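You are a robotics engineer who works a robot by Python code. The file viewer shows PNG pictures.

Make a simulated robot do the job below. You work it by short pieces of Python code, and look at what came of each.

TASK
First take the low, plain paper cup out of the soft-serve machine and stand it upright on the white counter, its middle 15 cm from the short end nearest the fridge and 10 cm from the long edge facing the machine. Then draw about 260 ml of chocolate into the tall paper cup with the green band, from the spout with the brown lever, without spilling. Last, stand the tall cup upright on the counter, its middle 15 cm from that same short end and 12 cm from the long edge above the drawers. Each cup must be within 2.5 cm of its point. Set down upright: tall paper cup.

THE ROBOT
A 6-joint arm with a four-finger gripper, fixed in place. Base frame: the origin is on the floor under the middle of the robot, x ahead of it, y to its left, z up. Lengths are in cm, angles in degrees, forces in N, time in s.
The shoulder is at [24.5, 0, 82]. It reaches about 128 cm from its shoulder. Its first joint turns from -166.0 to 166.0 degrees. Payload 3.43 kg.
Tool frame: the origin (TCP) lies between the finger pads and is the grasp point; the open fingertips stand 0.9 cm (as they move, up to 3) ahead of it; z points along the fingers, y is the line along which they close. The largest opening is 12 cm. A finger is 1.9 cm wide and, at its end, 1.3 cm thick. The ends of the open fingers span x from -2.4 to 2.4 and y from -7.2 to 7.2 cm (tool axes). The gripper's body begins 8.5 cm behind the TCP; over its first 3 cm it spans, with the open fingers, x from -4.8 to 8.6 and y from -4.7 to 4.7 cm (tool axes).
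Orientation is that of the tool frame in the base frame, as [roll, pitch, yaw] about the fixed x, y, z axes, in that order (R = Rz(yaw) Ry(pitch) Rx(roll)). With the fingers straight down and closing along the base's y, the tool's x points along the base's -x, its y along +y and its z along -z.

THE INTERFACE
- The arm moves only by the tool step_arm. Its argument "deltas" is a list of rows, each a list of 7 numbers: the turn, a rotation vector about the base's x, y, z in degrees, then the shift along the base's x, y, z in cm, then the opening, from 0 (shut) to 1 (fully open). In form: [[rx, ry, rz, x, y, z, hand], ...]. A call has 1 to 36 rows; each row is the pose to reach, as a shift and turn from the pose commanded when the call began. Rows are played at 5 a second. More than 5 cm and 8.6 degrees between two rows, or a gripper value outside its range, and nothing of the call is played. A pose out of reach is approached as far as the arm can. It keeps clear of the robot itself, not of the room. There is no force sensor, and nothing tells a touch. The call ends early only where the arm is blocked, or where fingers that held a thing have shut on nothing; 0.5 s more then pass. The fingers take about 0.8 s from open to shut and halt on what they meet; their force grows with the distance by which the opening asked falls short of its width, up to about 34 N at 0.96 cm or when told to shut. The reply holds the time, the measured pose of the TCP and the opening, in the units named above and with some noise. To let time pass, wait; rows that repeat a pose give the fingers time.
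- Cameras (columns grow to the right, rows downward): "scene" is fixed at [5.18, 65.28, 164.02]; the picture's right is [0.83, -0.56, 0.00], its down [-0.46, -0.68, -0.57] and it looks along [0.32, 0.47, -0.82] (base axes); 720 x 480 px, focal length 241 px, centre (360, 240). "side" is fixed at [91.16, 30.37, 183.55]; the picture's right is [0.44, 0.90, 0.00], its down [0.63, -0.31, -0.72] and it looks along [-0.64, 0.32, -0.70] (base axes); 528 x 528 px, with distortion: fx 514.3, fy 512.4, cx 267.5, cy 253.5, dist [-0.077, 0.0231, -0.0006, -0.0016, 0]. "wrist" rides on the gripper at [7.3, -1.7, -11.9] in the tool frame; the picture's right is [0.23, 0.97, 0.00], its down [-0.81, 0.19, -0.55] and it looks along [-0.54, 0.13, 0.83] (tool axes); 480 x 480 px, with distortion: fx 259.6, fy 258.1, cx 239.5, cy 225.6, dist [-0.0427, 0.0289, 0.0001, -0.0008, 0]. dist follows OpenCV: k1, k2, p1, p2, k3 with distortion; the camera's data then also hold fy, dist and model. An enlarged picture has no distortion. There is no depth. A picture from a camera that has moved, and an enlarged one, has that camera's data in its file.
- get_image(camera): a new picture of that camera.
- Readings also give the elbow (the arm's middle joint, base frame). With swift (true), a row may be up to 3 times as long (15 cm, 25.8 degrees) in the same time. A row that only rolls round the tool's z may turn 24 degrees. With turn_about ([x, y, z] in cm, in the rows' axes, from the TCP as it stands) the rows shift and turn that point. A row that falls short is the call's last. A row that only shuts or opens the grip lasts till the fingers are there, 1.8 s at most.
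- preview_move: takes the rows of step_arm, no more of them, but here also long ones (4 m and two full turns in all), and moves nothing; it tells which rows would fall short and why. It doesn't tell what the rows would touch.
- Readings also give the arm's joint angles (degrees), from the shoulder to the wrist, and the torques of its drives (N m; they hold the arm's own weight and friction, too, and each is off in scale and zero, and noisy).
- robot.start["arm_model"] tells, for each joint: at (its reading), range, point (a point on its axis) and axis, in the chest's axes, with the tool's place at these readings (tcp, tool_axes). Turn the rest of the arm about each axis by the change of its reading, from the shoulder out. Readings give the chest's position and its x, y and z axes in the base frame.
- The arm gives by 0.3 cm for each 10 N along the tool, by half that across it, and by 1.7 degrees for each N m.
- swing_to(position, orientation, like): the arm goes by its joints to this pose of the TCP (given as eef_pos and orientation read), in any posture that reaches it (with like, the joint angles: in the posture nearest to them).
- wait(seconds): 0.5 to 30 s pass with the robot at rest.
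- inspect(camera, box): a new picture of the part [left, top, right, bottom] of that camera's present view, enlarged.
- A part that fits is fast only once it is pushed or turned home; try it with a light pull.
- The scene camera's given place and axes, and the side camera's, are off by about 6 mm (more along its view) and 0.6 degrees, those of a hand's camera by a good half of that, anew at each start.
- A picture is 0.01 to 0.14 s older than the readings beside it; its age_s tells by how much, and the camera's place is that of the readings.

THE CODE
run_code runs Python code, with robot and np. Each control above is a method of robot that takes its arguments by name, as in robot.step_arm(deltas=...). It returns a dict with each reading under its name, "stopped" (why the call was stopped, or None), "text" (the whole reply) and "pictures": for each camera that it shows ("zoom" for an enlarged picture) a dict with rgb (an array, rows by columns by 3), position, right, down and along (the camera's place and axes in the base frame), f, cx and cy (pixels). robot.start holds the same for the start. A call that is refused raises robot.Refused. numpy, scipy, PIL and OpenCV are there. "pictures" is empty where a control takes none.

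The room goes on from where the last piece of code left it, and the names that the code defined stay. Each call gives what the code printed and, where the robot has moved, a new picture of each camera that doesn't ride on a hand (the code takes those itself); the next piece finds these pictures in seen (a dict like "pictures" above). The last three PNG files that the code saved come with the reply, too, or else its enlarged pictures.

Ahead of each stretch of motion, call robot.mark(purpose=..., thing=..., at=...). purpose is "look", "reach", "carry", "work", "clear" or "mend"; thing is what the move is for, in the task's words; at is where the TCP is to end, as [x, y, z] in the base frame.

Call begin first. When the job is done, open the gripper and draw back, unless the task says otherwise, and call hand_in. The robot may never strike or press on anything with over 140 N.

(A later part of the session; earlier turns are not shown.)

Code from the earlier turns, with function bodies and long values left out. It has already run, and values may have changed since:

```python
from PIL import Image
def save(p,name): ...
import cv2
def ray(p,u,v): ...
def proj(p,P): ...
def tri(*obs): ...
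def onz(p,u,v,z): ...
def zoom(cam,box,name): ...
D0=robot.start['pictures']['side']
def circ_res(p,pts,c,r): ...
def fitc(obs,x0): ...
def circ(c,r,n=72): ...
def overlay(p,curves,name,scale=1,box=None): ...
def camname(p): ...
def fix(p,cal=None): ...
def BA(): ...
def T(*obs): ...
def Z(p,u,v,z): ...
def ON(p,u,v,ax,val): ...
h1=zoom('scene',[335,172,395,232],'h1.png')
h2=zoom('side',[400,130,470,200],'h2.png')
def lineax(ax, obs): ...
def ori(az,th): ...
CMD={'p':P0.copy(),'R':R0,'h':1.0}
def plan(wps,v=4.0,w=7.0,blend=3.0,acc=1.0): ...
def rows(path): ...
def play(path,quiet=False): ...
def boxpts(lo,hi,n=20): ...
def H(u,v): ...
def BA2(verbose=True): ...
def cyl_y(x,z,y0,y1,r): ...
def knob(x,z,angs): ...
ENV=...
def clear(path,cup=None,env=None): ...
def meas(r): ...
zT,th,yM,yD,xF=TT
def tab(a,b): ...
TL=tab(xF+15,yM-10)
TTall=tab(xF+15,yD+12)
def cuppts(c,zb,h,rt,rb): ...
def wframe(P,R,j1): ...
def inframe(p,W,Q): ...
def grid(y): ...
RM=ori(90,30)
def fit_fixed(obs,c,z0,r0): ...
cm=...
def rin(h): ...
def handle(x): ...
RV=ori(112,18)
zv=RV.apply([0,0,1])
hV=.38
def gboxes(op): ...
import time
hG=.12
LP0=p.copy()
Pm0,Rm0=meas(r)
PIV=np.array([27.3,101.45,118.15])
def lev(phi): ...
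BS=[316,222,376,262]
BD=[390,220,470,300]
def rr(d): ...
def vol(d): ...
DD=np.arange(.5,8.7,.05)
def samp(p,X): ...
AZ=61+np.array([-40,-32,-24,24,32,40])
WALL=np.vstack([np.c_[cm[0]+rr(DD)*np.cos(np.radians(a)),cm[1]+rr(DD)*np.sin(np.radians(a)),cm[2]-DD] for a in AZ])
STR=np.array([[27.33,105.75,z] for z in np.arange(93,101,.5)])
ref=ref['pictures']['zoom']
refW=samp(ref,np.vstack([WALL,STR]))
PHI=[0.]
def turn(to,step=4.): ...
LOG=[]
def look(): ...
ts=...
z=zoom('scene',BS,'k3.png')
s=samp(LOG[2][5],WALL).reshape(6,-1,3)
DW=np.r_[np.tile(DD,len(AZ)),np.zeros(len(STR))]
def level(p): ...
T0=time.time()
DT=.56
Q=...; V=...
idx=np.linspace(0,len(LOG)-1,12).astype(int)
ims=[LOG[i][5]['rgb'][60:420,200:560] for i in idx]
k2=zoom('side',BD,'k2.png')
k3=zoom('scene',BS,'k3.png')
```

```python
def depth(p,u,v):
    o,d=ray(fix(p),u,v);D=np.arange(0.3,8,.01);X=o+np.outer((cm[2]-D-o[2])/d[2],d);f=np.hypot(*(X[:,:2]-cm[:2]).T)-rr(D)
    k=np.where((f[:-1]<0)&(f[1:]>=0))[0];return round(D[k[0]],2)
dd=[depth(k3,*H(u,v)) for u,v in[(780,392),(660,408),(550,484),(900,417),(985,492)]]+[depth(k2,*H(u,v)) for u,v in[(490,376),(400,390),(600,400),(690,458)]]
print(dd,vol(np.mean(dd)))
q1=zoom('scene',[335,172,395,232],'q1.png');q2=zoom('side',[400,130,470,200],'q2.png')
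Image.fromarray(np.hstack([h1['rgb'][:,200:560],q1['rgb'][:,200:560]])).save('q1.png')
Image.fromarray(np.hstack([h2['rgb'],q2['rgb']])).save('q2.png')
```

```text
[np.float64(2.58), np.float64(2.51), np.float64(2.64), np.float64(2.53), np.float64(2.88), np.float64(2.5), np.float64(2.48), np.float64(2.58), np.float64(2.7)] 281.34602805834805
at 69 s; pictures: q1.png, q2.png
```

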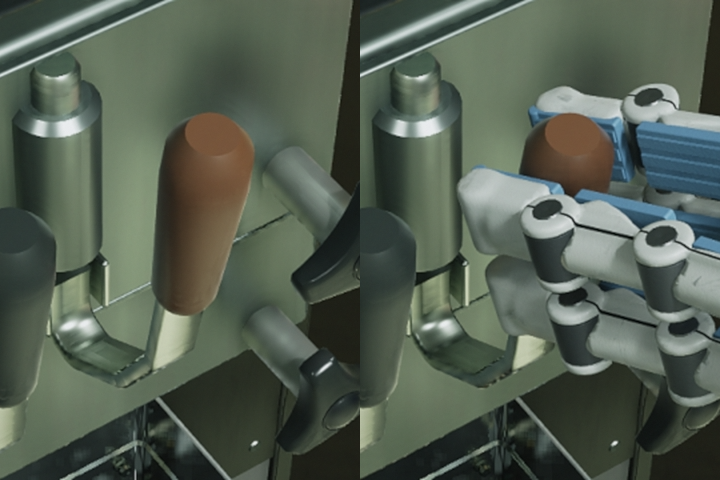

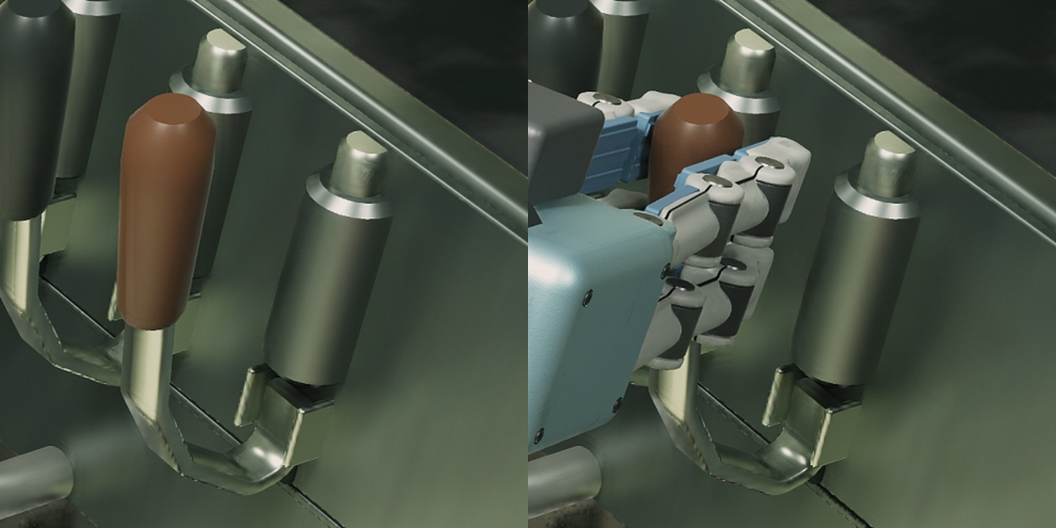

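```python
p=CMD['p'].copy();back=p-6.5*zv
robot.mark(purpose='clear',thing='brown lever',at=list(map(float,back)))
CMD['h']=hV;pa=plan([(back,RV,hV,2.5)],acc=.9);CMD['h']=hG
r=play([(p,RV,hV)]+pa,quiet=True)
zm=RM.apply([0,0,1]);GF=np.array([27.33,105.78,96.45])-[0,0,3.5]-1.0*zm;GFc=GF+[.33,0,-.15]
ENV['tall']=cuppts([27.66,105.78],87,9.45,4.47,3.6)
path=plan([([30,85.5,119],ori(101,24),.7,3.4),(GFc-19*zm+[0,0,2],RM,.95,3.4),(GFc-10*zm,RM,.95,2.8),(GFc,RM,.95,2.2)],blend=3,acc=.8)
c=clear(path);print(len(path),c)
assert min(v[0] for v in c.values())>=.9
robot.mark(purpose='reach',thing='tall paper cup with the green band',at=list(map(float,GF)))
r=play(path)
k1=robot.get_image(camera='wrist')['pictures']['wrist'];overlay(fix(k1),[circ(cm[:3],4.47)],'k1.png',2)
k2=zoom('side',[370,205,480,315],'k2.png')
k3=zoom('scene',[300,175,450,275],'k3.png')
```

```text
20 {'kmid': (5.6, 99.0), 'kLL': (14.6, 99.0), 'kRL': (5.5, 99.0), 'plate': (7.3, 99.0), 'spouts': (7.2, 99.0), 'trayF': (1.9, 99.0), 'trayL': (15.2, 99.0), 'trayB': (5.8, 99.0), 'counter': (2.3, 99.0), 'low': (1.2, 99.0), 'levers': (7.2, 99.0), 'spoons': (16.3, 99.0), 'tall': (1.4, 99.0), 'black': (5.4, 99.0), 'brown': (3.0, 99.0), 'kRU': (7.0, 99.0)}
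t: 75.6
eef_pos: [27.46, 105.02, 93.52]
orientation: [179.5, 60.3, -90.5]
opening: 11.33
joint angles: [-89.0, 40.0, 0.0, 108.8, 0.9, 29.7, -1.7]
joint torques: [1.71, -49.49, 1.34, -22.12, 0.36, -1.92, -0.07]
elbow: [25.14, 32.03, 120.02]
joints allow a turn about the tool's z of: [170.0, -170.0]
chest position: [25.65, -0.06, 81.64]
chest axes: [[0.9999, 0.0, -0.0132], [0.0, 1.0, -0.0001], [0.0132, 0.0001, 0.9999]] 
cmd [ 27.66 104.91  93.3 ] [180.  60. -90.] stopped None
at 76 s; pictures: scene, side, k1.png, k2.png, k3.png
```

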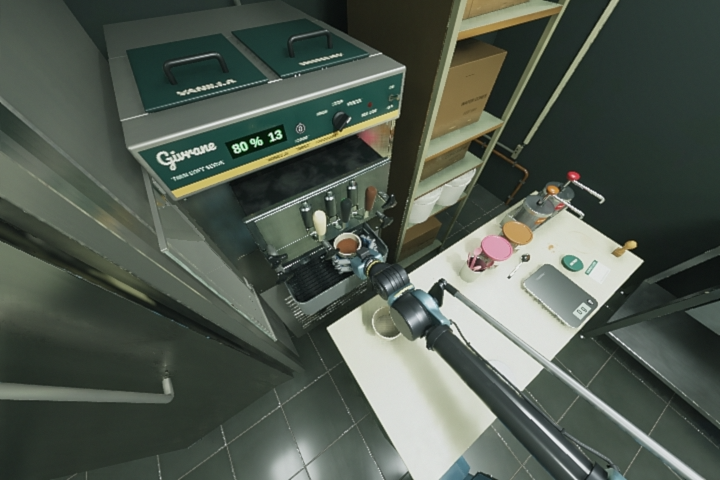

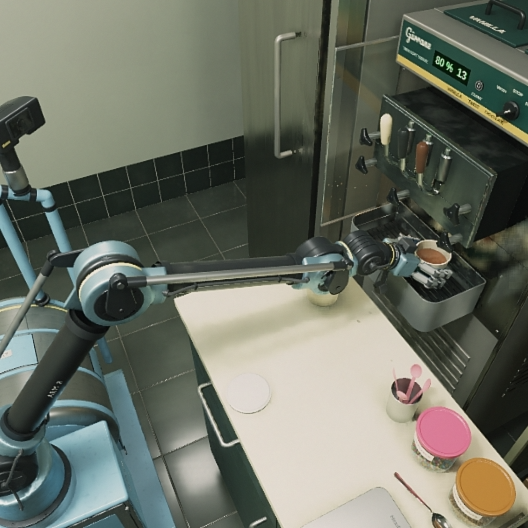

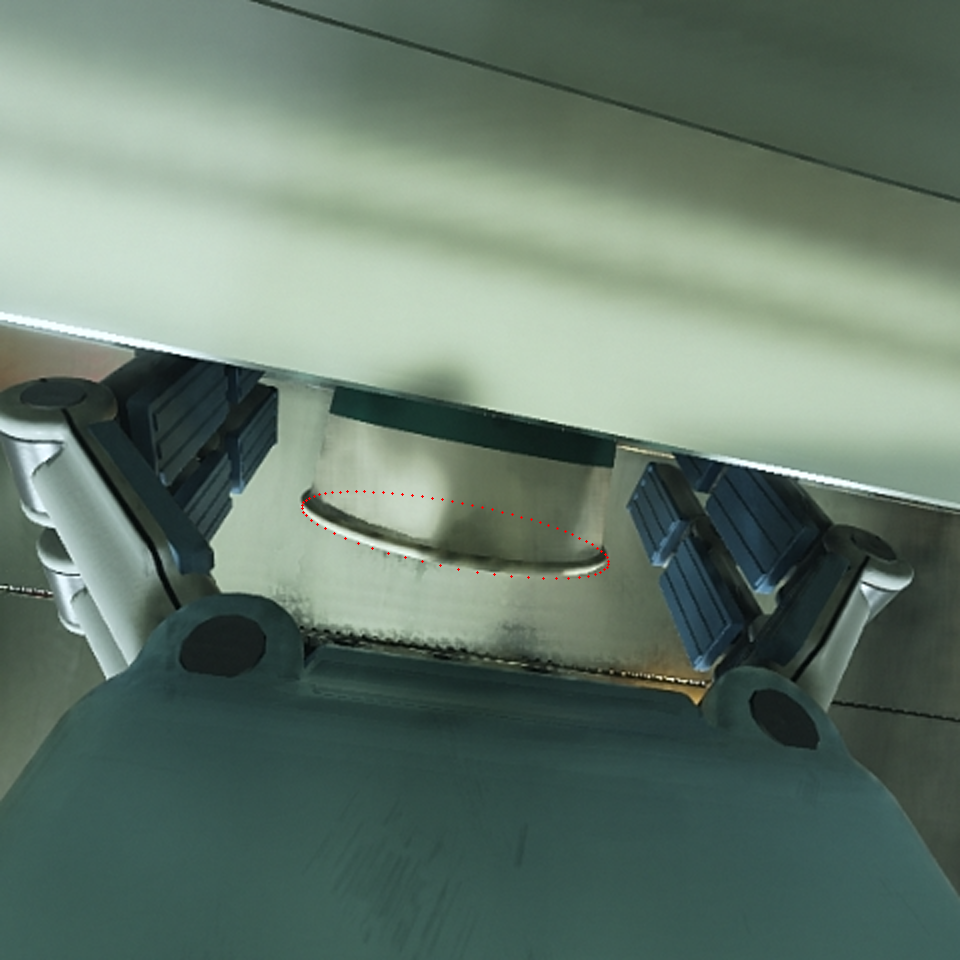

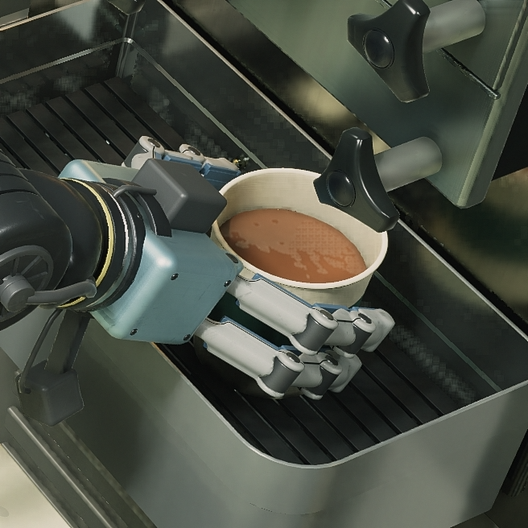

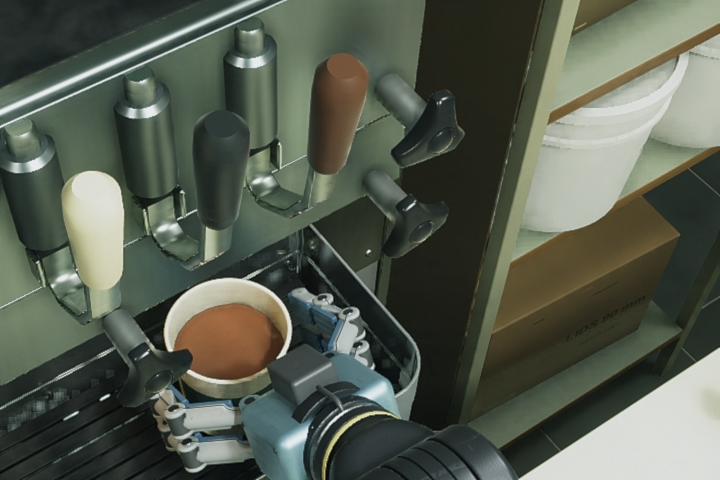

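```python
hF=.6;p=CMD['p']+[-.05,0,0]
r=play([(p,RM,.83),(p,RM,.72),(p,RM,.66),(p,RM,hF)])
Pg,Rg=meas(r)
kg=robot.get_image(camera='wrist')['pictures']['wrist'];overlay(fix(kg),[circ(cm[:3],4.47)],'k1.png',2)
k2=zoom('side',[370,205,480,315],'k2.png')
k3=zoom('scene',[305,218,395,278],'k3.png');overlay(fix(k3),[circ(cm[:3],4.5)],'k3.png')
```

```text
t: 77.4
eef_pos: [27.31, 104.87, 93.52]
orientation: [179.9, 60.3, -90.1]
opening: 7.37
joint angles: [-89.0, 40.0, 0.0, 108.8, 0.8, 29.7, -1.8]
joint torques: [2.03, -48.76, 1.5, -21.11, 0.22, -1.34, -0.08]
elbow: [24.74, 32.18, 120.09]
joints allow a turn about the tool's z of: [170.0, -170.0]
chest position: [25.65, -0.07, 81.64]
chest axes: [[0.9999, 0.0, -0.0132], [0.0, 1.0, 0.0], [0.0132, 0.0, 0.9999]] 
cmd [ 27.61 104.91  93.3 ] [180.  60. -90.] stopped None
at 78 s; pictures: scene, side, k1.png, k2.png, k3.png
```

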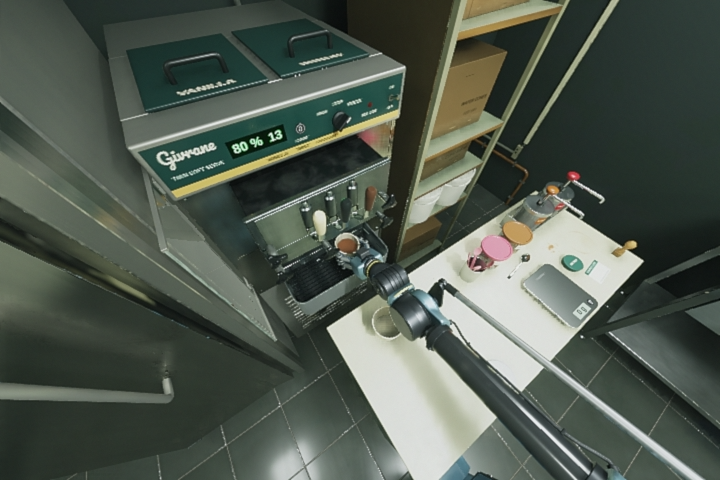

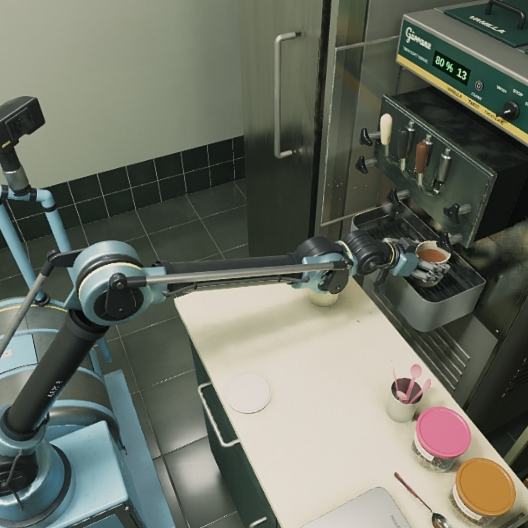

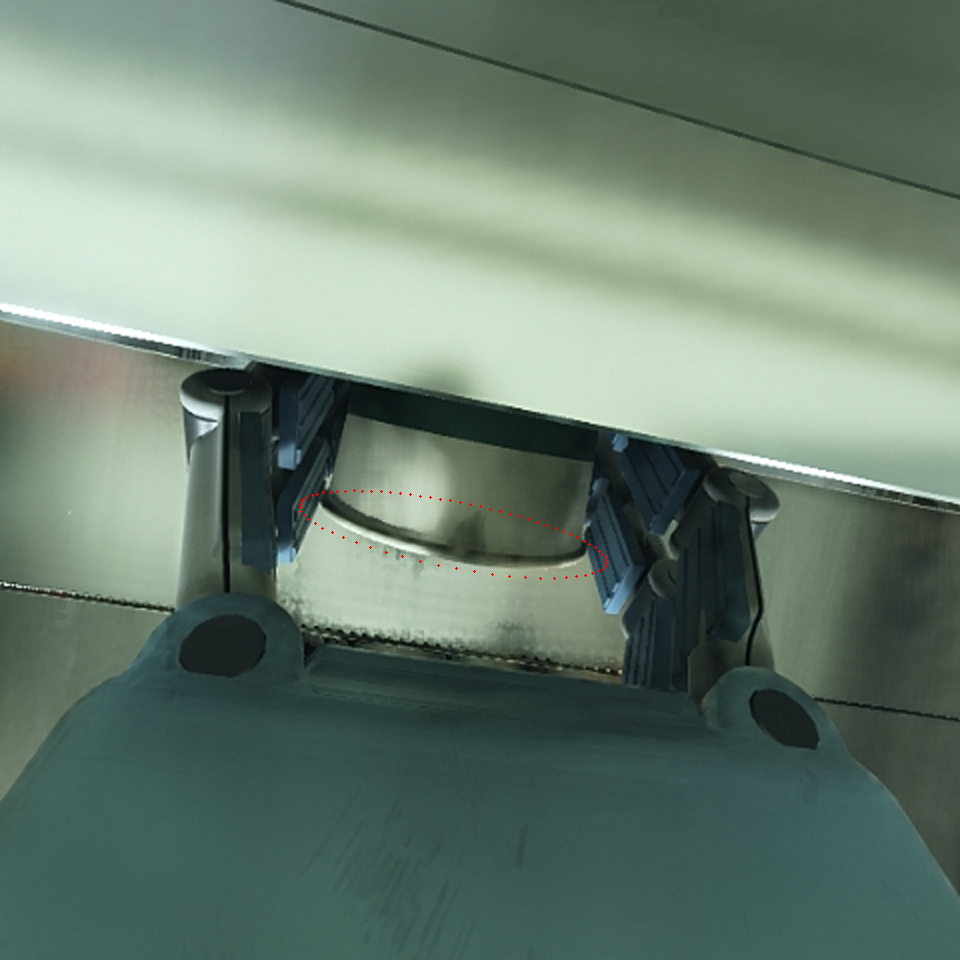

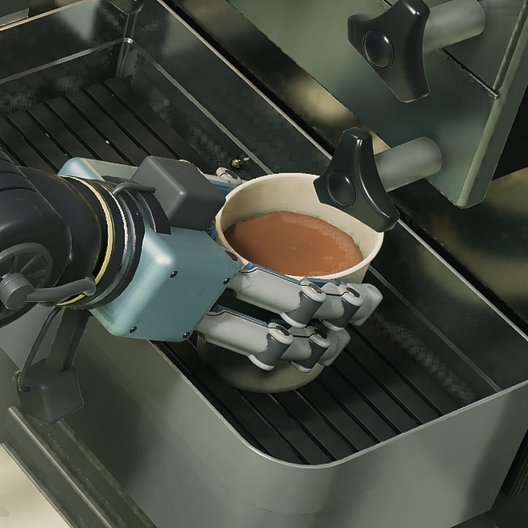

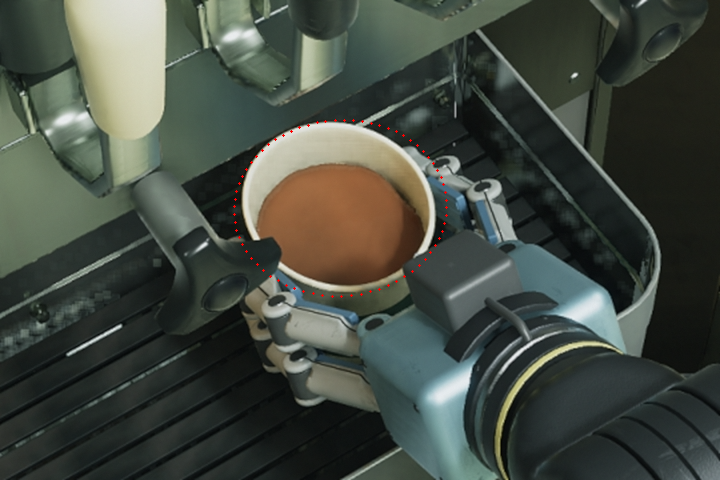

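```python
cupF=(Rg.inv().apply(np.array([27.3,105.78,96.45])-Pg),Rg.inv().apply([0,0,1]),9.45,4.5,3.6)
RF=ori(90,30);DF=np.r_[TTall,zT+9.45]-RF.apply(cupF[0]);print(DF)
robot.mark(purpose='carry',thing='tall paper cup with the green band',at=list(map(float,DF)))
r=play(plan([(CMD['p']+[0,-.2,2.2],RM,hF,1)],acc=.5))
k1=robot.get_image(camera='wrist')['pictures']['wrist']
Image.fromarray(cv2.resize(np.hstack([kg['rgb'][100:340,90:390],k1['rgb'][100:340,90:390]]),None,fx=2.4,fy=2.4,interpolation=cv2.INTER_CUBIC)).save('k1.png')
k2=zoom('side',[370,205,480,315],'k2.png')
```

```text
[22.94155718 55.895957   96.58734131]
t: 79.2
eef_pos: [27.36, 104.75, 95.63]
orientation: [179.9, 60.2, -90.2]
opening: 7.33
joint angles: [-89.0, 38.9, 0.0, 106.6, 0.7, 29.9, -1.7]
joint torques: [1.24, -49.94, 1.42, -22.78, 0.17, -2.42, 0.0]
elbow: [24.92, 31.27, 120.96]
joints allow a turn about the tool's z of: [170.0, -170.0]
chest position: [25.65, -0.05, 81.64]
chest axes: [[0.9999, 0.0, -0.0132], [0.0, 1.0, -0.0002], [0.0132, 0.0002, 0.9999]] 
cmd [ 27.61 104.71  95.5 ] [180.  60. -90.] stopped None
at 80 s; pictures: scene, side, k1.png, k2.png
```

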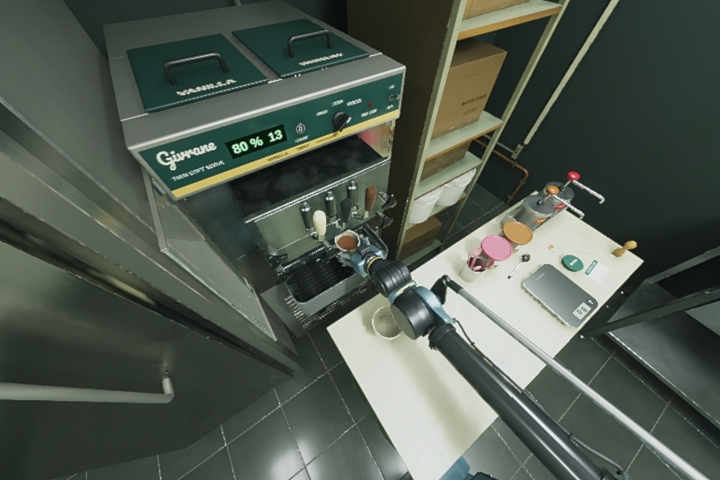

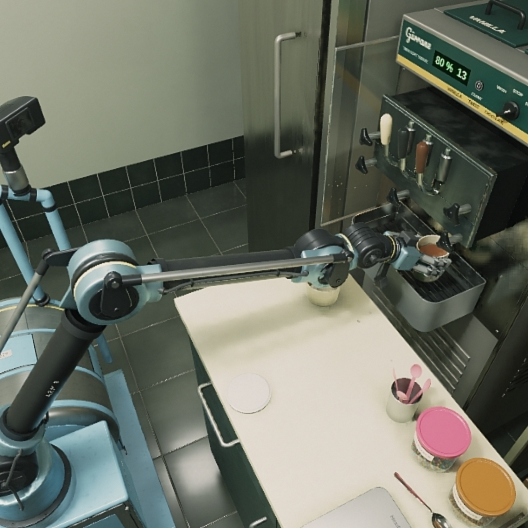

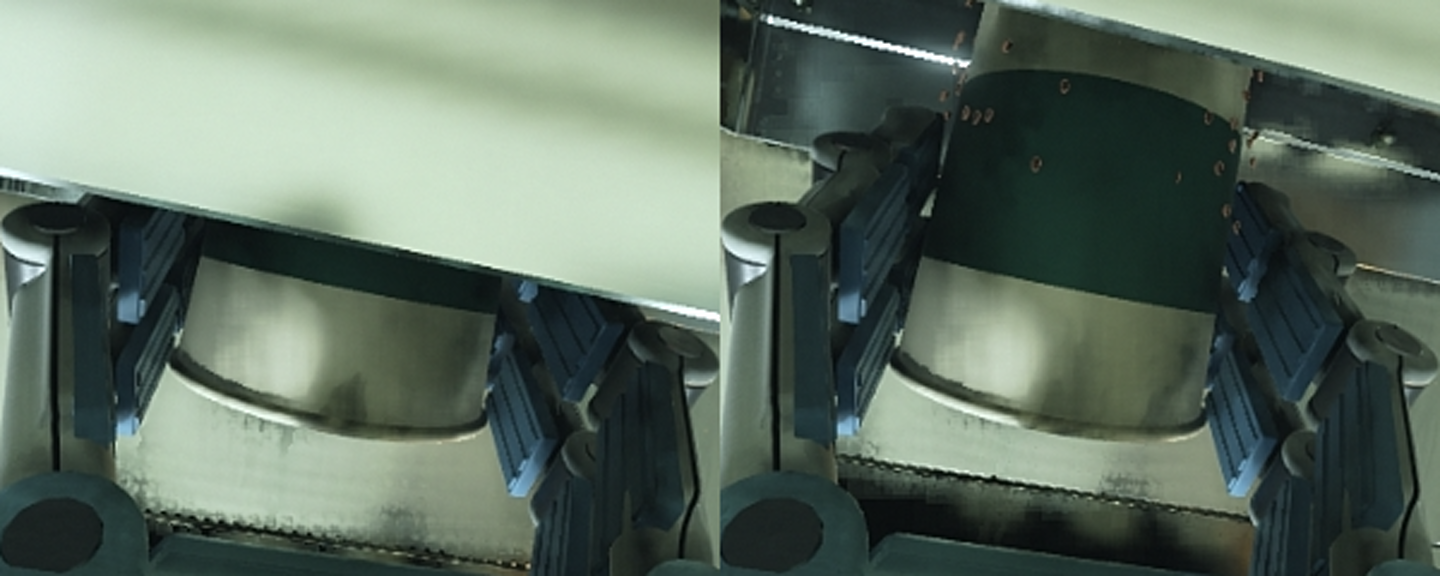

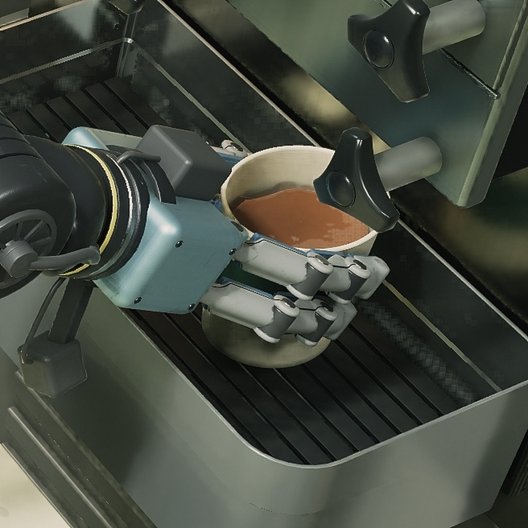

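```python
s1=zoom('wrist',[150,70,370,290],'s1.png');overlay(s1,[],'s1.png',2)
s2=zoom('side',[390,220,470,300],'s2.png');overlay(s2,[],'s2.png',2)
s3=zoom('scene',[312,220,387,270],'s3.png')
```

```text
at 80 s; pictures: s1.png, s2.png, s3.png
```

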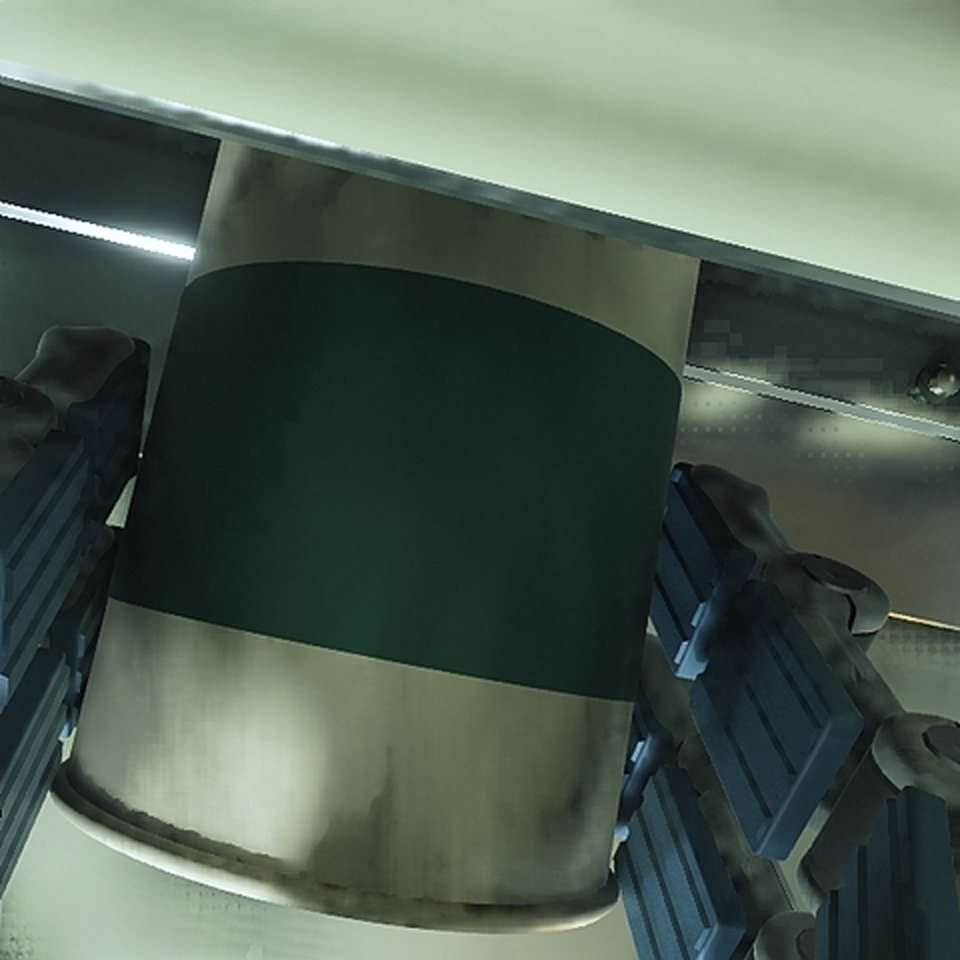

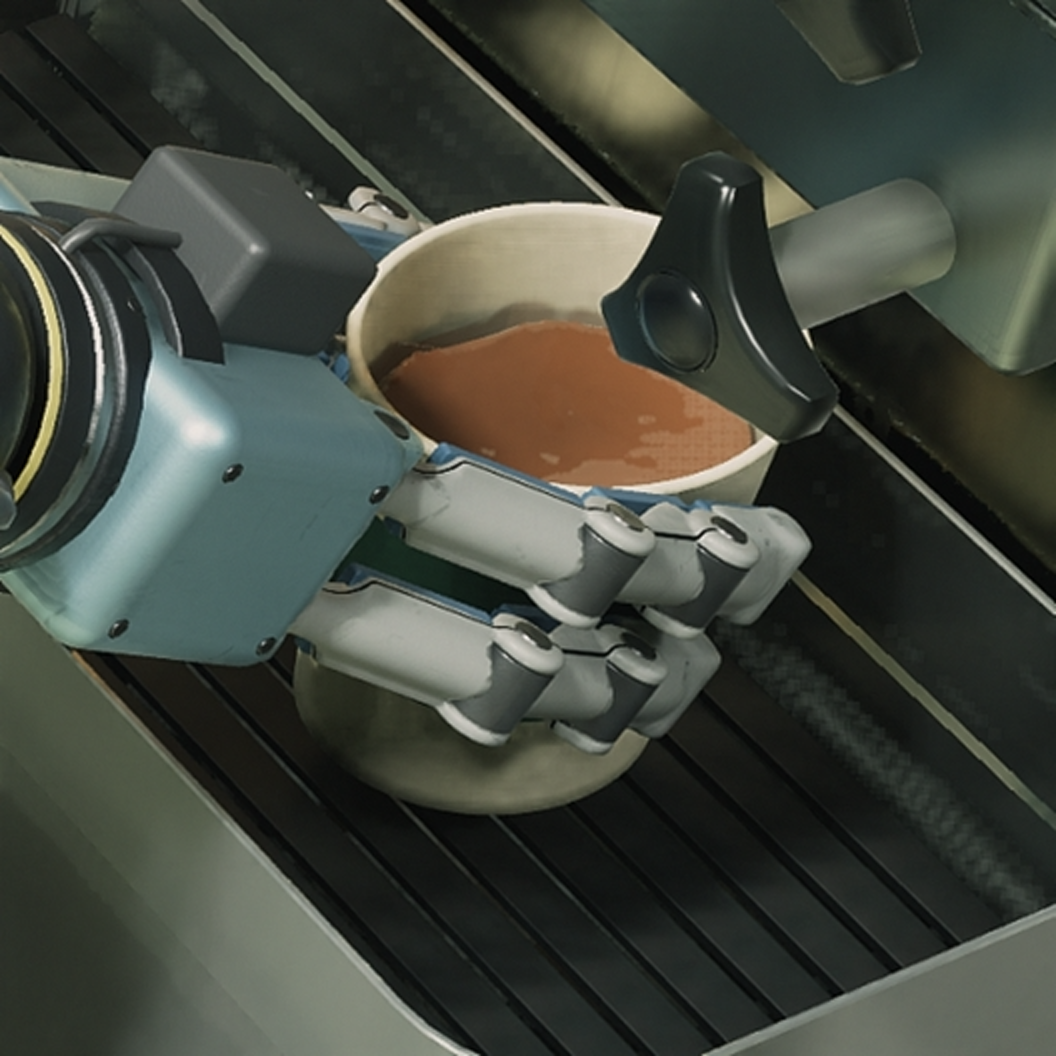

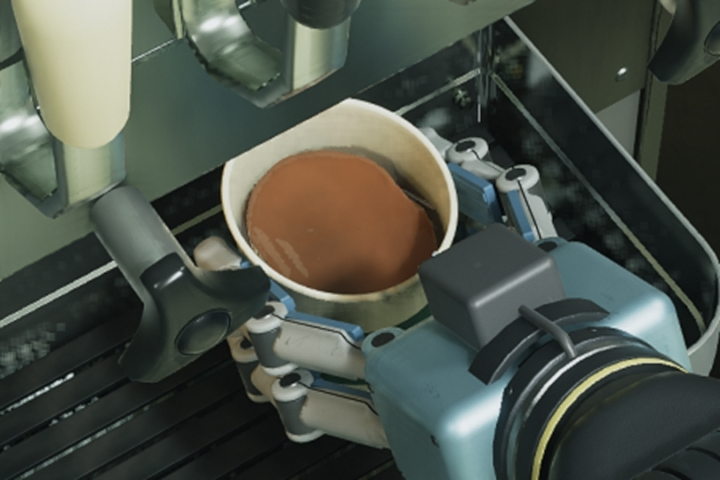

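```python
ENV.pop('tall',None)
x=CMD['p'][0];Dc=DF+[.3,0,0]
path=plan([([x,103.8,99.3],RM,hF,1.5),([x,101.3,101.7],RM,hF,1.6),([x,93,102.4],RM,hF,2.0),([26.5,84,105.6],RM,hF,2.4),([24.5,69,105.6],RF,hF,2.6),([Dc[0],Dc[1]+.8,102],RF,hF,2.4),(Dc+[0,0,1.2],RF,hF,1.4),(Dc+[0,0,-.1],RF,hF,.5)],blend=3.5,acc=.45)
c=clear(path,cupF);print(len(path),c);pv=robot.preview_move(deltas=rows(path[:36]))['text'];print(pv)
assert min(min(v) for k,v in c.items() if k!='counter')>1.5 and len(path)<=36 and 'every row' in pv
r=play(path)
Pm,Rm=meas(r);cc=Pm+Rm.apply(cupF[0]);print(cc)
k1=robot.get_image(camera='wrist')['pictures']['wrist'];overlay(fix(k1),[circ(cc,4.47),circ([*cc[:2],zT],3.6)],'k1.png',2)
u,v=proj(fix(D0),cc)[0];BF=[int(u-55),int(v-40),int(u+45),int(v+60)];k2=zoom('side',BF,'k2.png');overlay(fix(k2),[circ([*TTall,zT],3.6)],'k2.png',2)
```

```text
34 {'kmid': (2.6, 4.2), 'kLL': (15.3, 16.7), 'kRL': (2.2, 3.9), 'plate': (4.7, 3.5), 'spouts': (4.5, 2.7), 'trayF': (3.7, 2.0), 'trayL': (17.5, 19.4), 'trayB': (5.5, 3.2), 'counter': (3.1, 0.0), 'low': (3.8, 2.6), 'levers': (7.0, 10.4), 'spoons': (17.4, 21.2), 'black': (9.3, 13.1), 'brown': (8.2, 12.5), 'kRU': (8.1, 11.3)}
every row is in reach
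t: 86.9
eef_pos: [22.97, 55.82, 96.68]
orientation: [179.9, 60.3, -90.3]
opening: 7.35
joint angles: [-94.9, -16.5, 0.0, 117.9, -9.3, 30.2, 10.0]
joint torques: [2.54, -13.04, 1.53, -20.4, 0.11, -1.35, -0.05]
elbow: [25.67, -14.28, 129.65]
joints allow a turn about the tool's z of: [160.0, -180.0]
chest position: [25.65, -0.07, 81.64]
chest axes: [[0.9999, 0.0, -0.0132], [0.0, 1.0, 0.0], [0.0132, 0.0, 0.9999]] 
cmd [23.24 55.9  96.49] [180.  60. -90.] stopped None
[22.96317655 56.73002936 99.61      ]
at 87 s; pictures: scene, side, k1.png, k2.png
```

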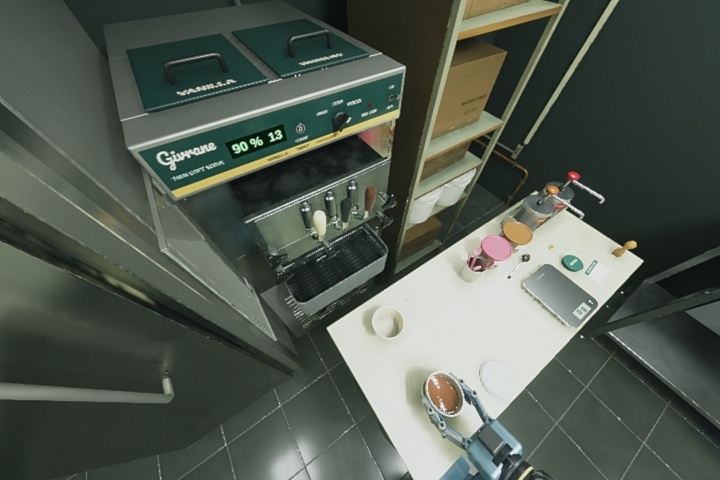

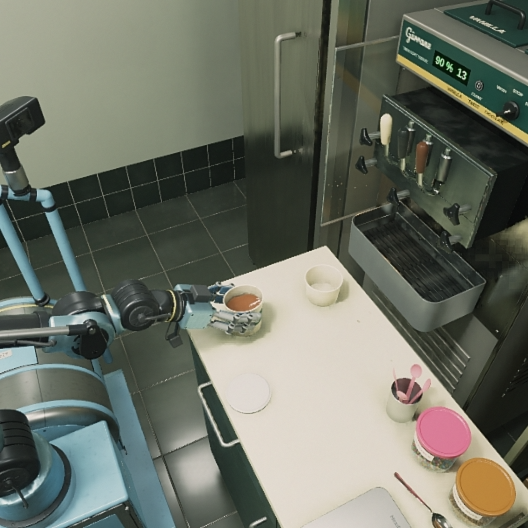

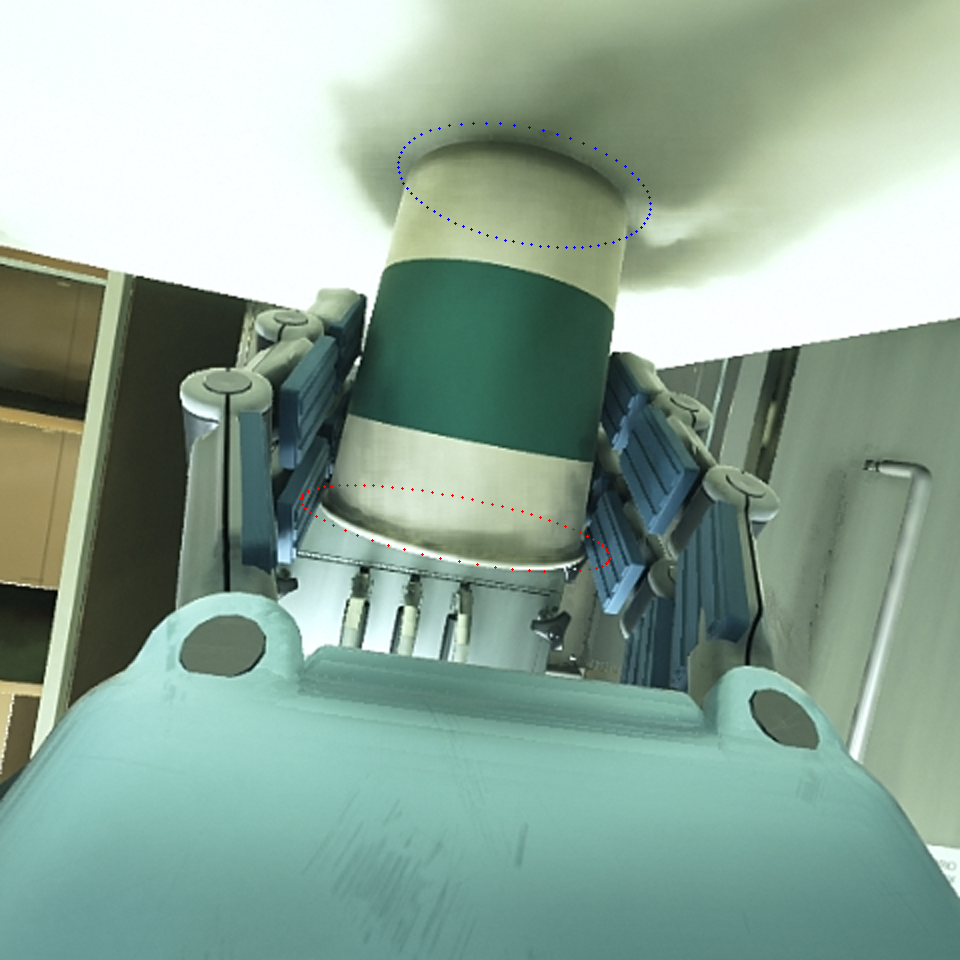

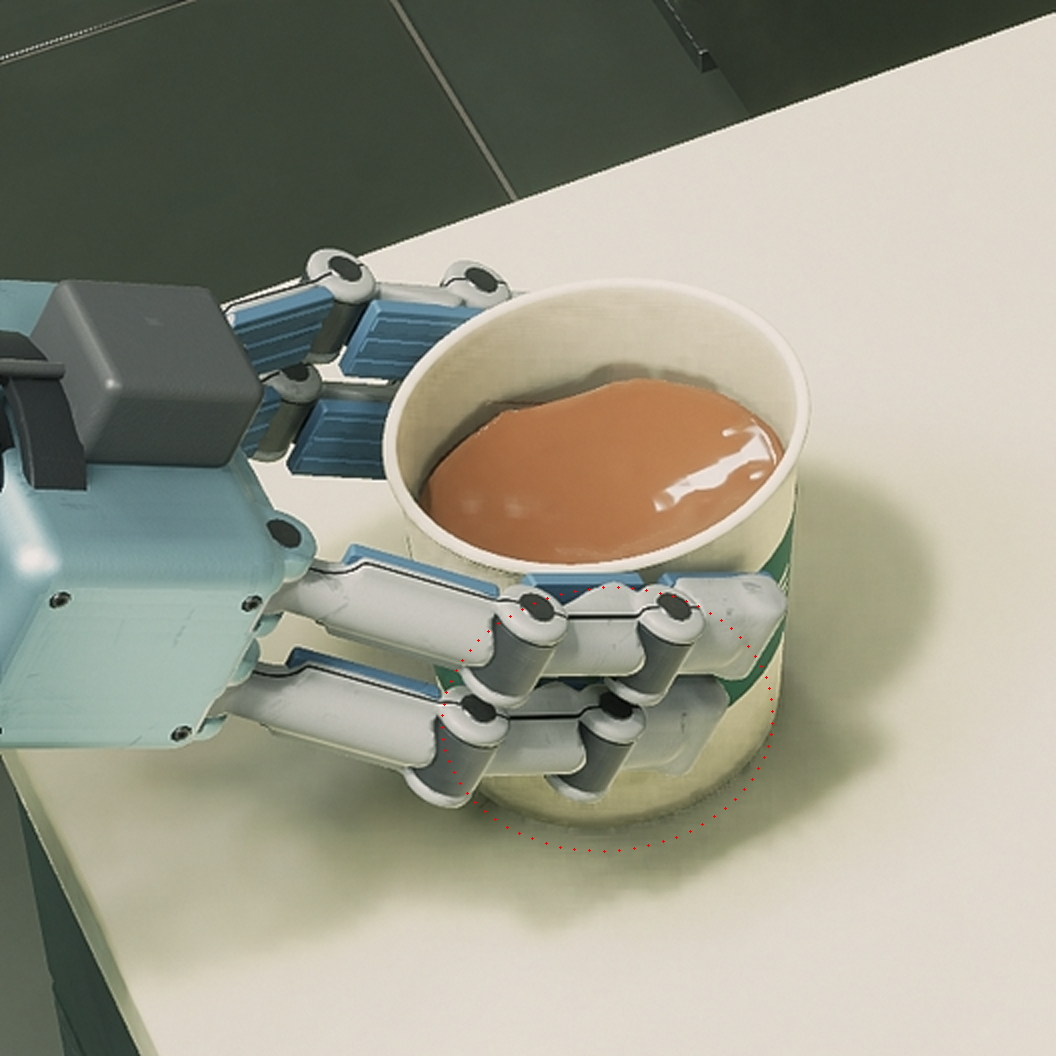

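```python
p=CMD['p'].copy();end=p+[0,-8,17]
robot.mark(purpose='clear',thing='tall paper cup with the green band',at=list(map(float,end)))
CMD['h']=.95;pa=plan([(p+[0,-5,5],RF,1.0,2.2),(end,RF,1.0,3)],acc=.8)
c=clear(pa,env={'tall':cuppts(TTall+[.3,0],zT,9.45,4.47,3.6)});CMD['h']=hF
pv=robot.preview_move(deltas=rows(pa))['text'];print(c,pv);assert c['tall'][0]>.9 and 'every row' in pv
r=play([(p,RF,.68),(p,RF,.8),(p,RF,.95)]+pa)
f1=zoom('side',BF,'f1.png');overlay(fix(f1),[circ([*TTall,zT+9.45],4.47)],'f1.png',2)
f2=zoom('scene',[310,280,550,440],'f2.png');overlay(fix(f2),[circ([*TTall,zT+9.45],4.47),circ([*TL,zT+6],4.54)],'f2.png',2)
f3=zoom('scene',[210,160,450,320],'f3.png')
```

```text
{'tall': (1.3, 99.0)} every row is in reach
t: 90.9
eef_pos: [23.07, 47.73, 113.67]
orientation: [179.2, 60.2, -90.5]
opening: 11.87
joint angles: [-96.5, -33.1, 0.0, 87.0, -11.4, 30.5, 12.7]
joint torques: [2.09, -3.51, 1.44, -22.74, -0.07, -1.87, -0.05]
elbow: [27.58, -26.83, 123.55]
joints allow a turn about the tool's z of: [160.0, -180.0]
chest position: [25.65, -0.07, 81.64]
chest axes: [[0.9999, 0.0, -0.0132], [0.0, 1.0, 0.0], [0.0132, 0.0, 0.9999]] 
cmd [ 23.24  47.9  113.49] [180.  60. -90.] stopped None
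at 91 s; pictures: scene, side, f1.png, f2.png, f3.png
```

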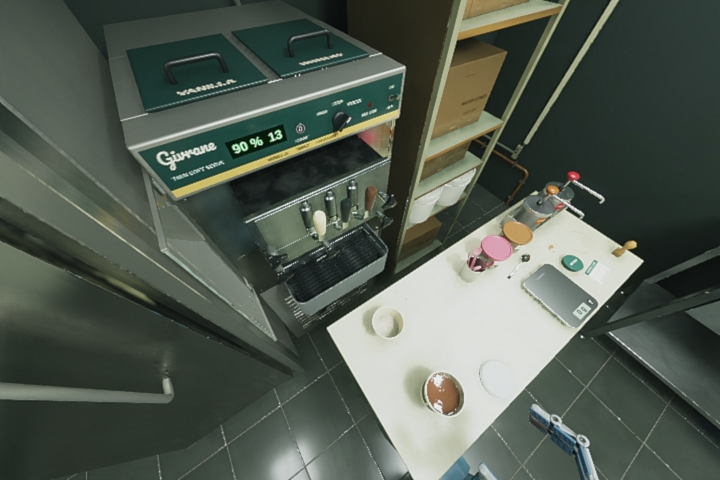

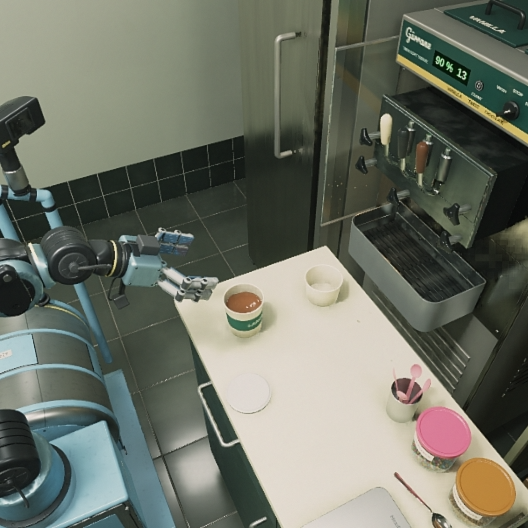

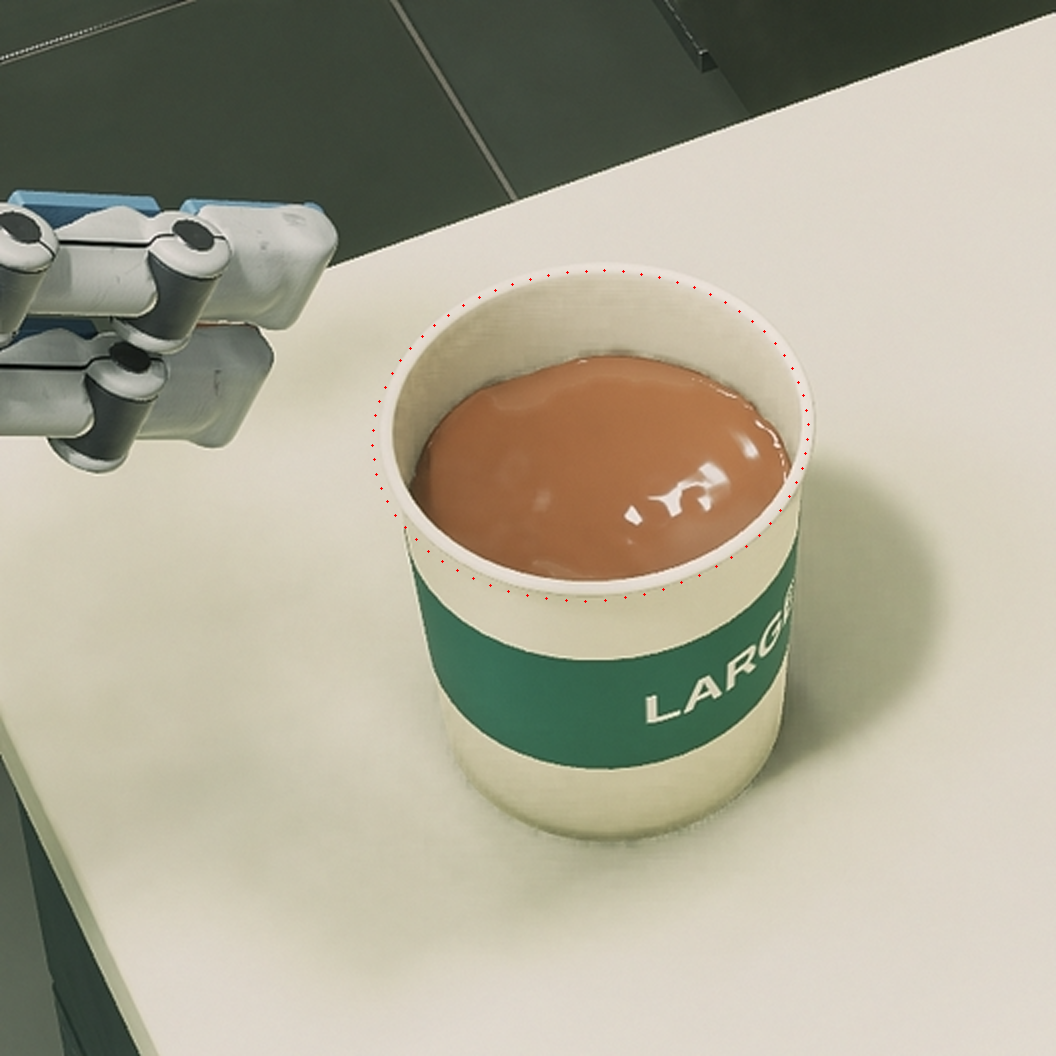

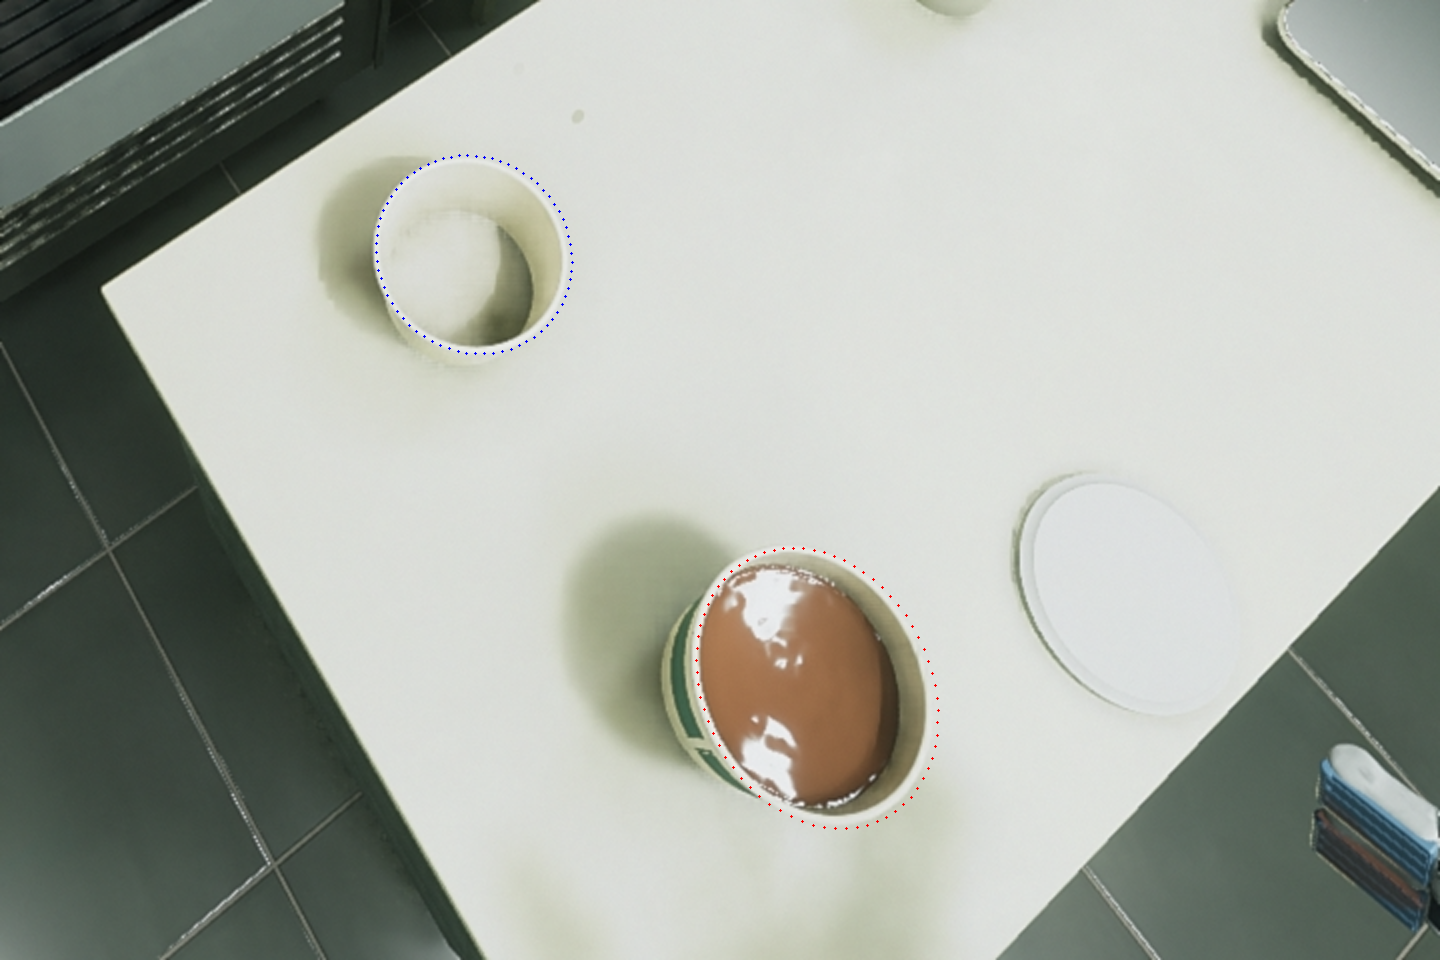

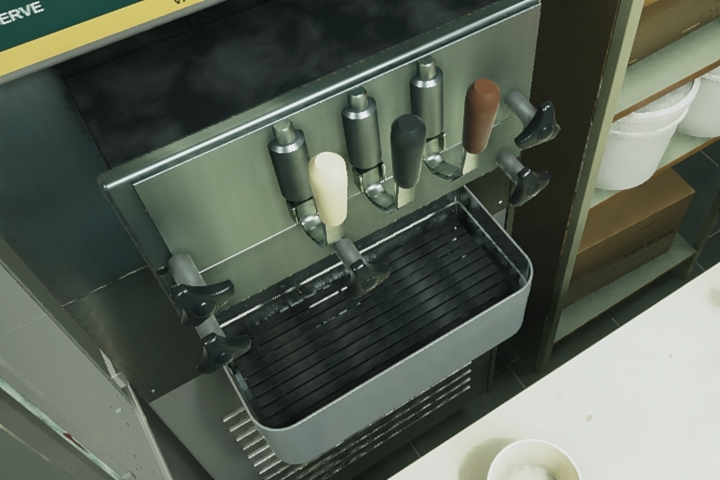

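```python
f4=robot.get_image(camera='wrist')['pictures']['wrist'];overlay(f4,[],'f4.png',2)
cm,e=fitc([(fix(f1),[H(380,435),H(605,262),H(817,415),H(590,593)]),(fix(f2),[H(790,546),H(936,715),H(835,826),H(694,660)])],[23,57,99.5,4.47]);print(cm,e,TTall)
dd=[depth(f1,*H(u,v)) for u,v in[(610,356),(500,382),(720,384)]]+[depth(f2,*H(u,v)) for u,v in[(899,705),(878,635)]];print(dd,vol(np.mean(dd)))
```

```text
[22.91 56.97 99.66  4.48] 0.07 [22.92881486 56.82128545]
[np.float64(2.46), np.float64(2.51), np.float64(2.45), np.float64(2.65), np.float64(2.74)] 283.283266728744
at 91 s; pictures: f4.png
```

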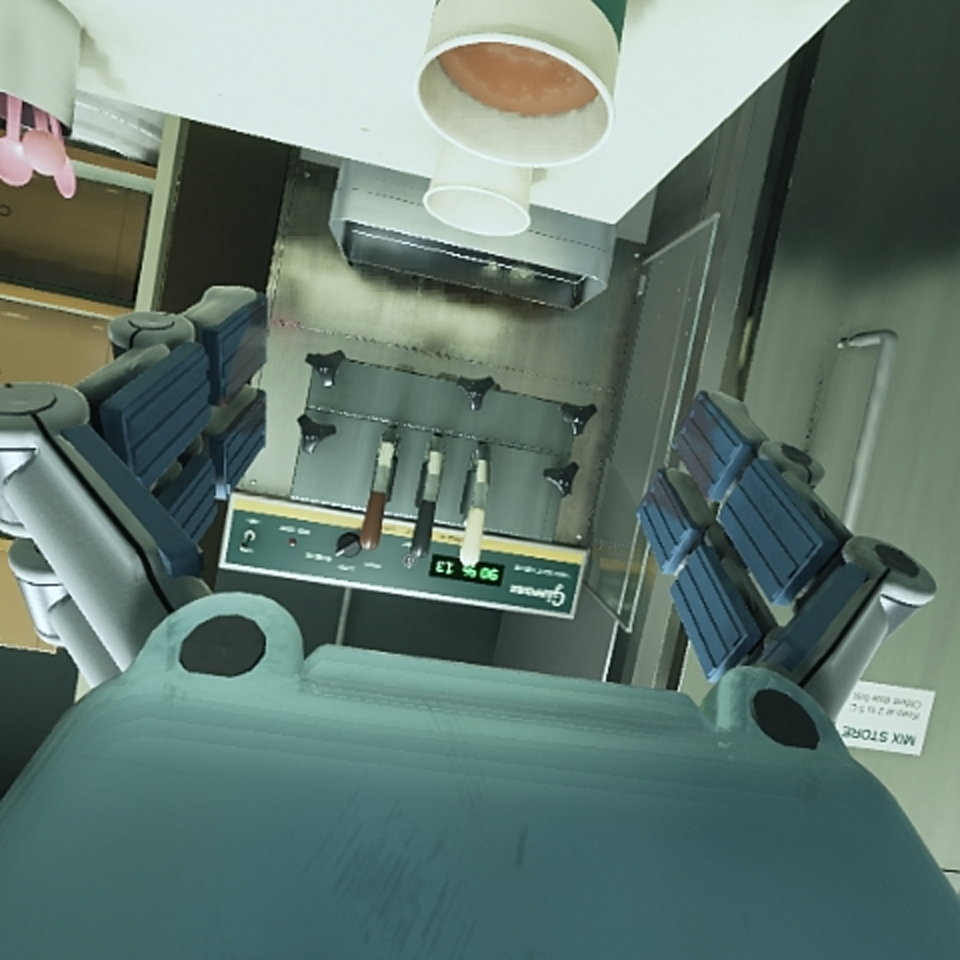

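Request:
hand_in()

```text
Handed in.
```

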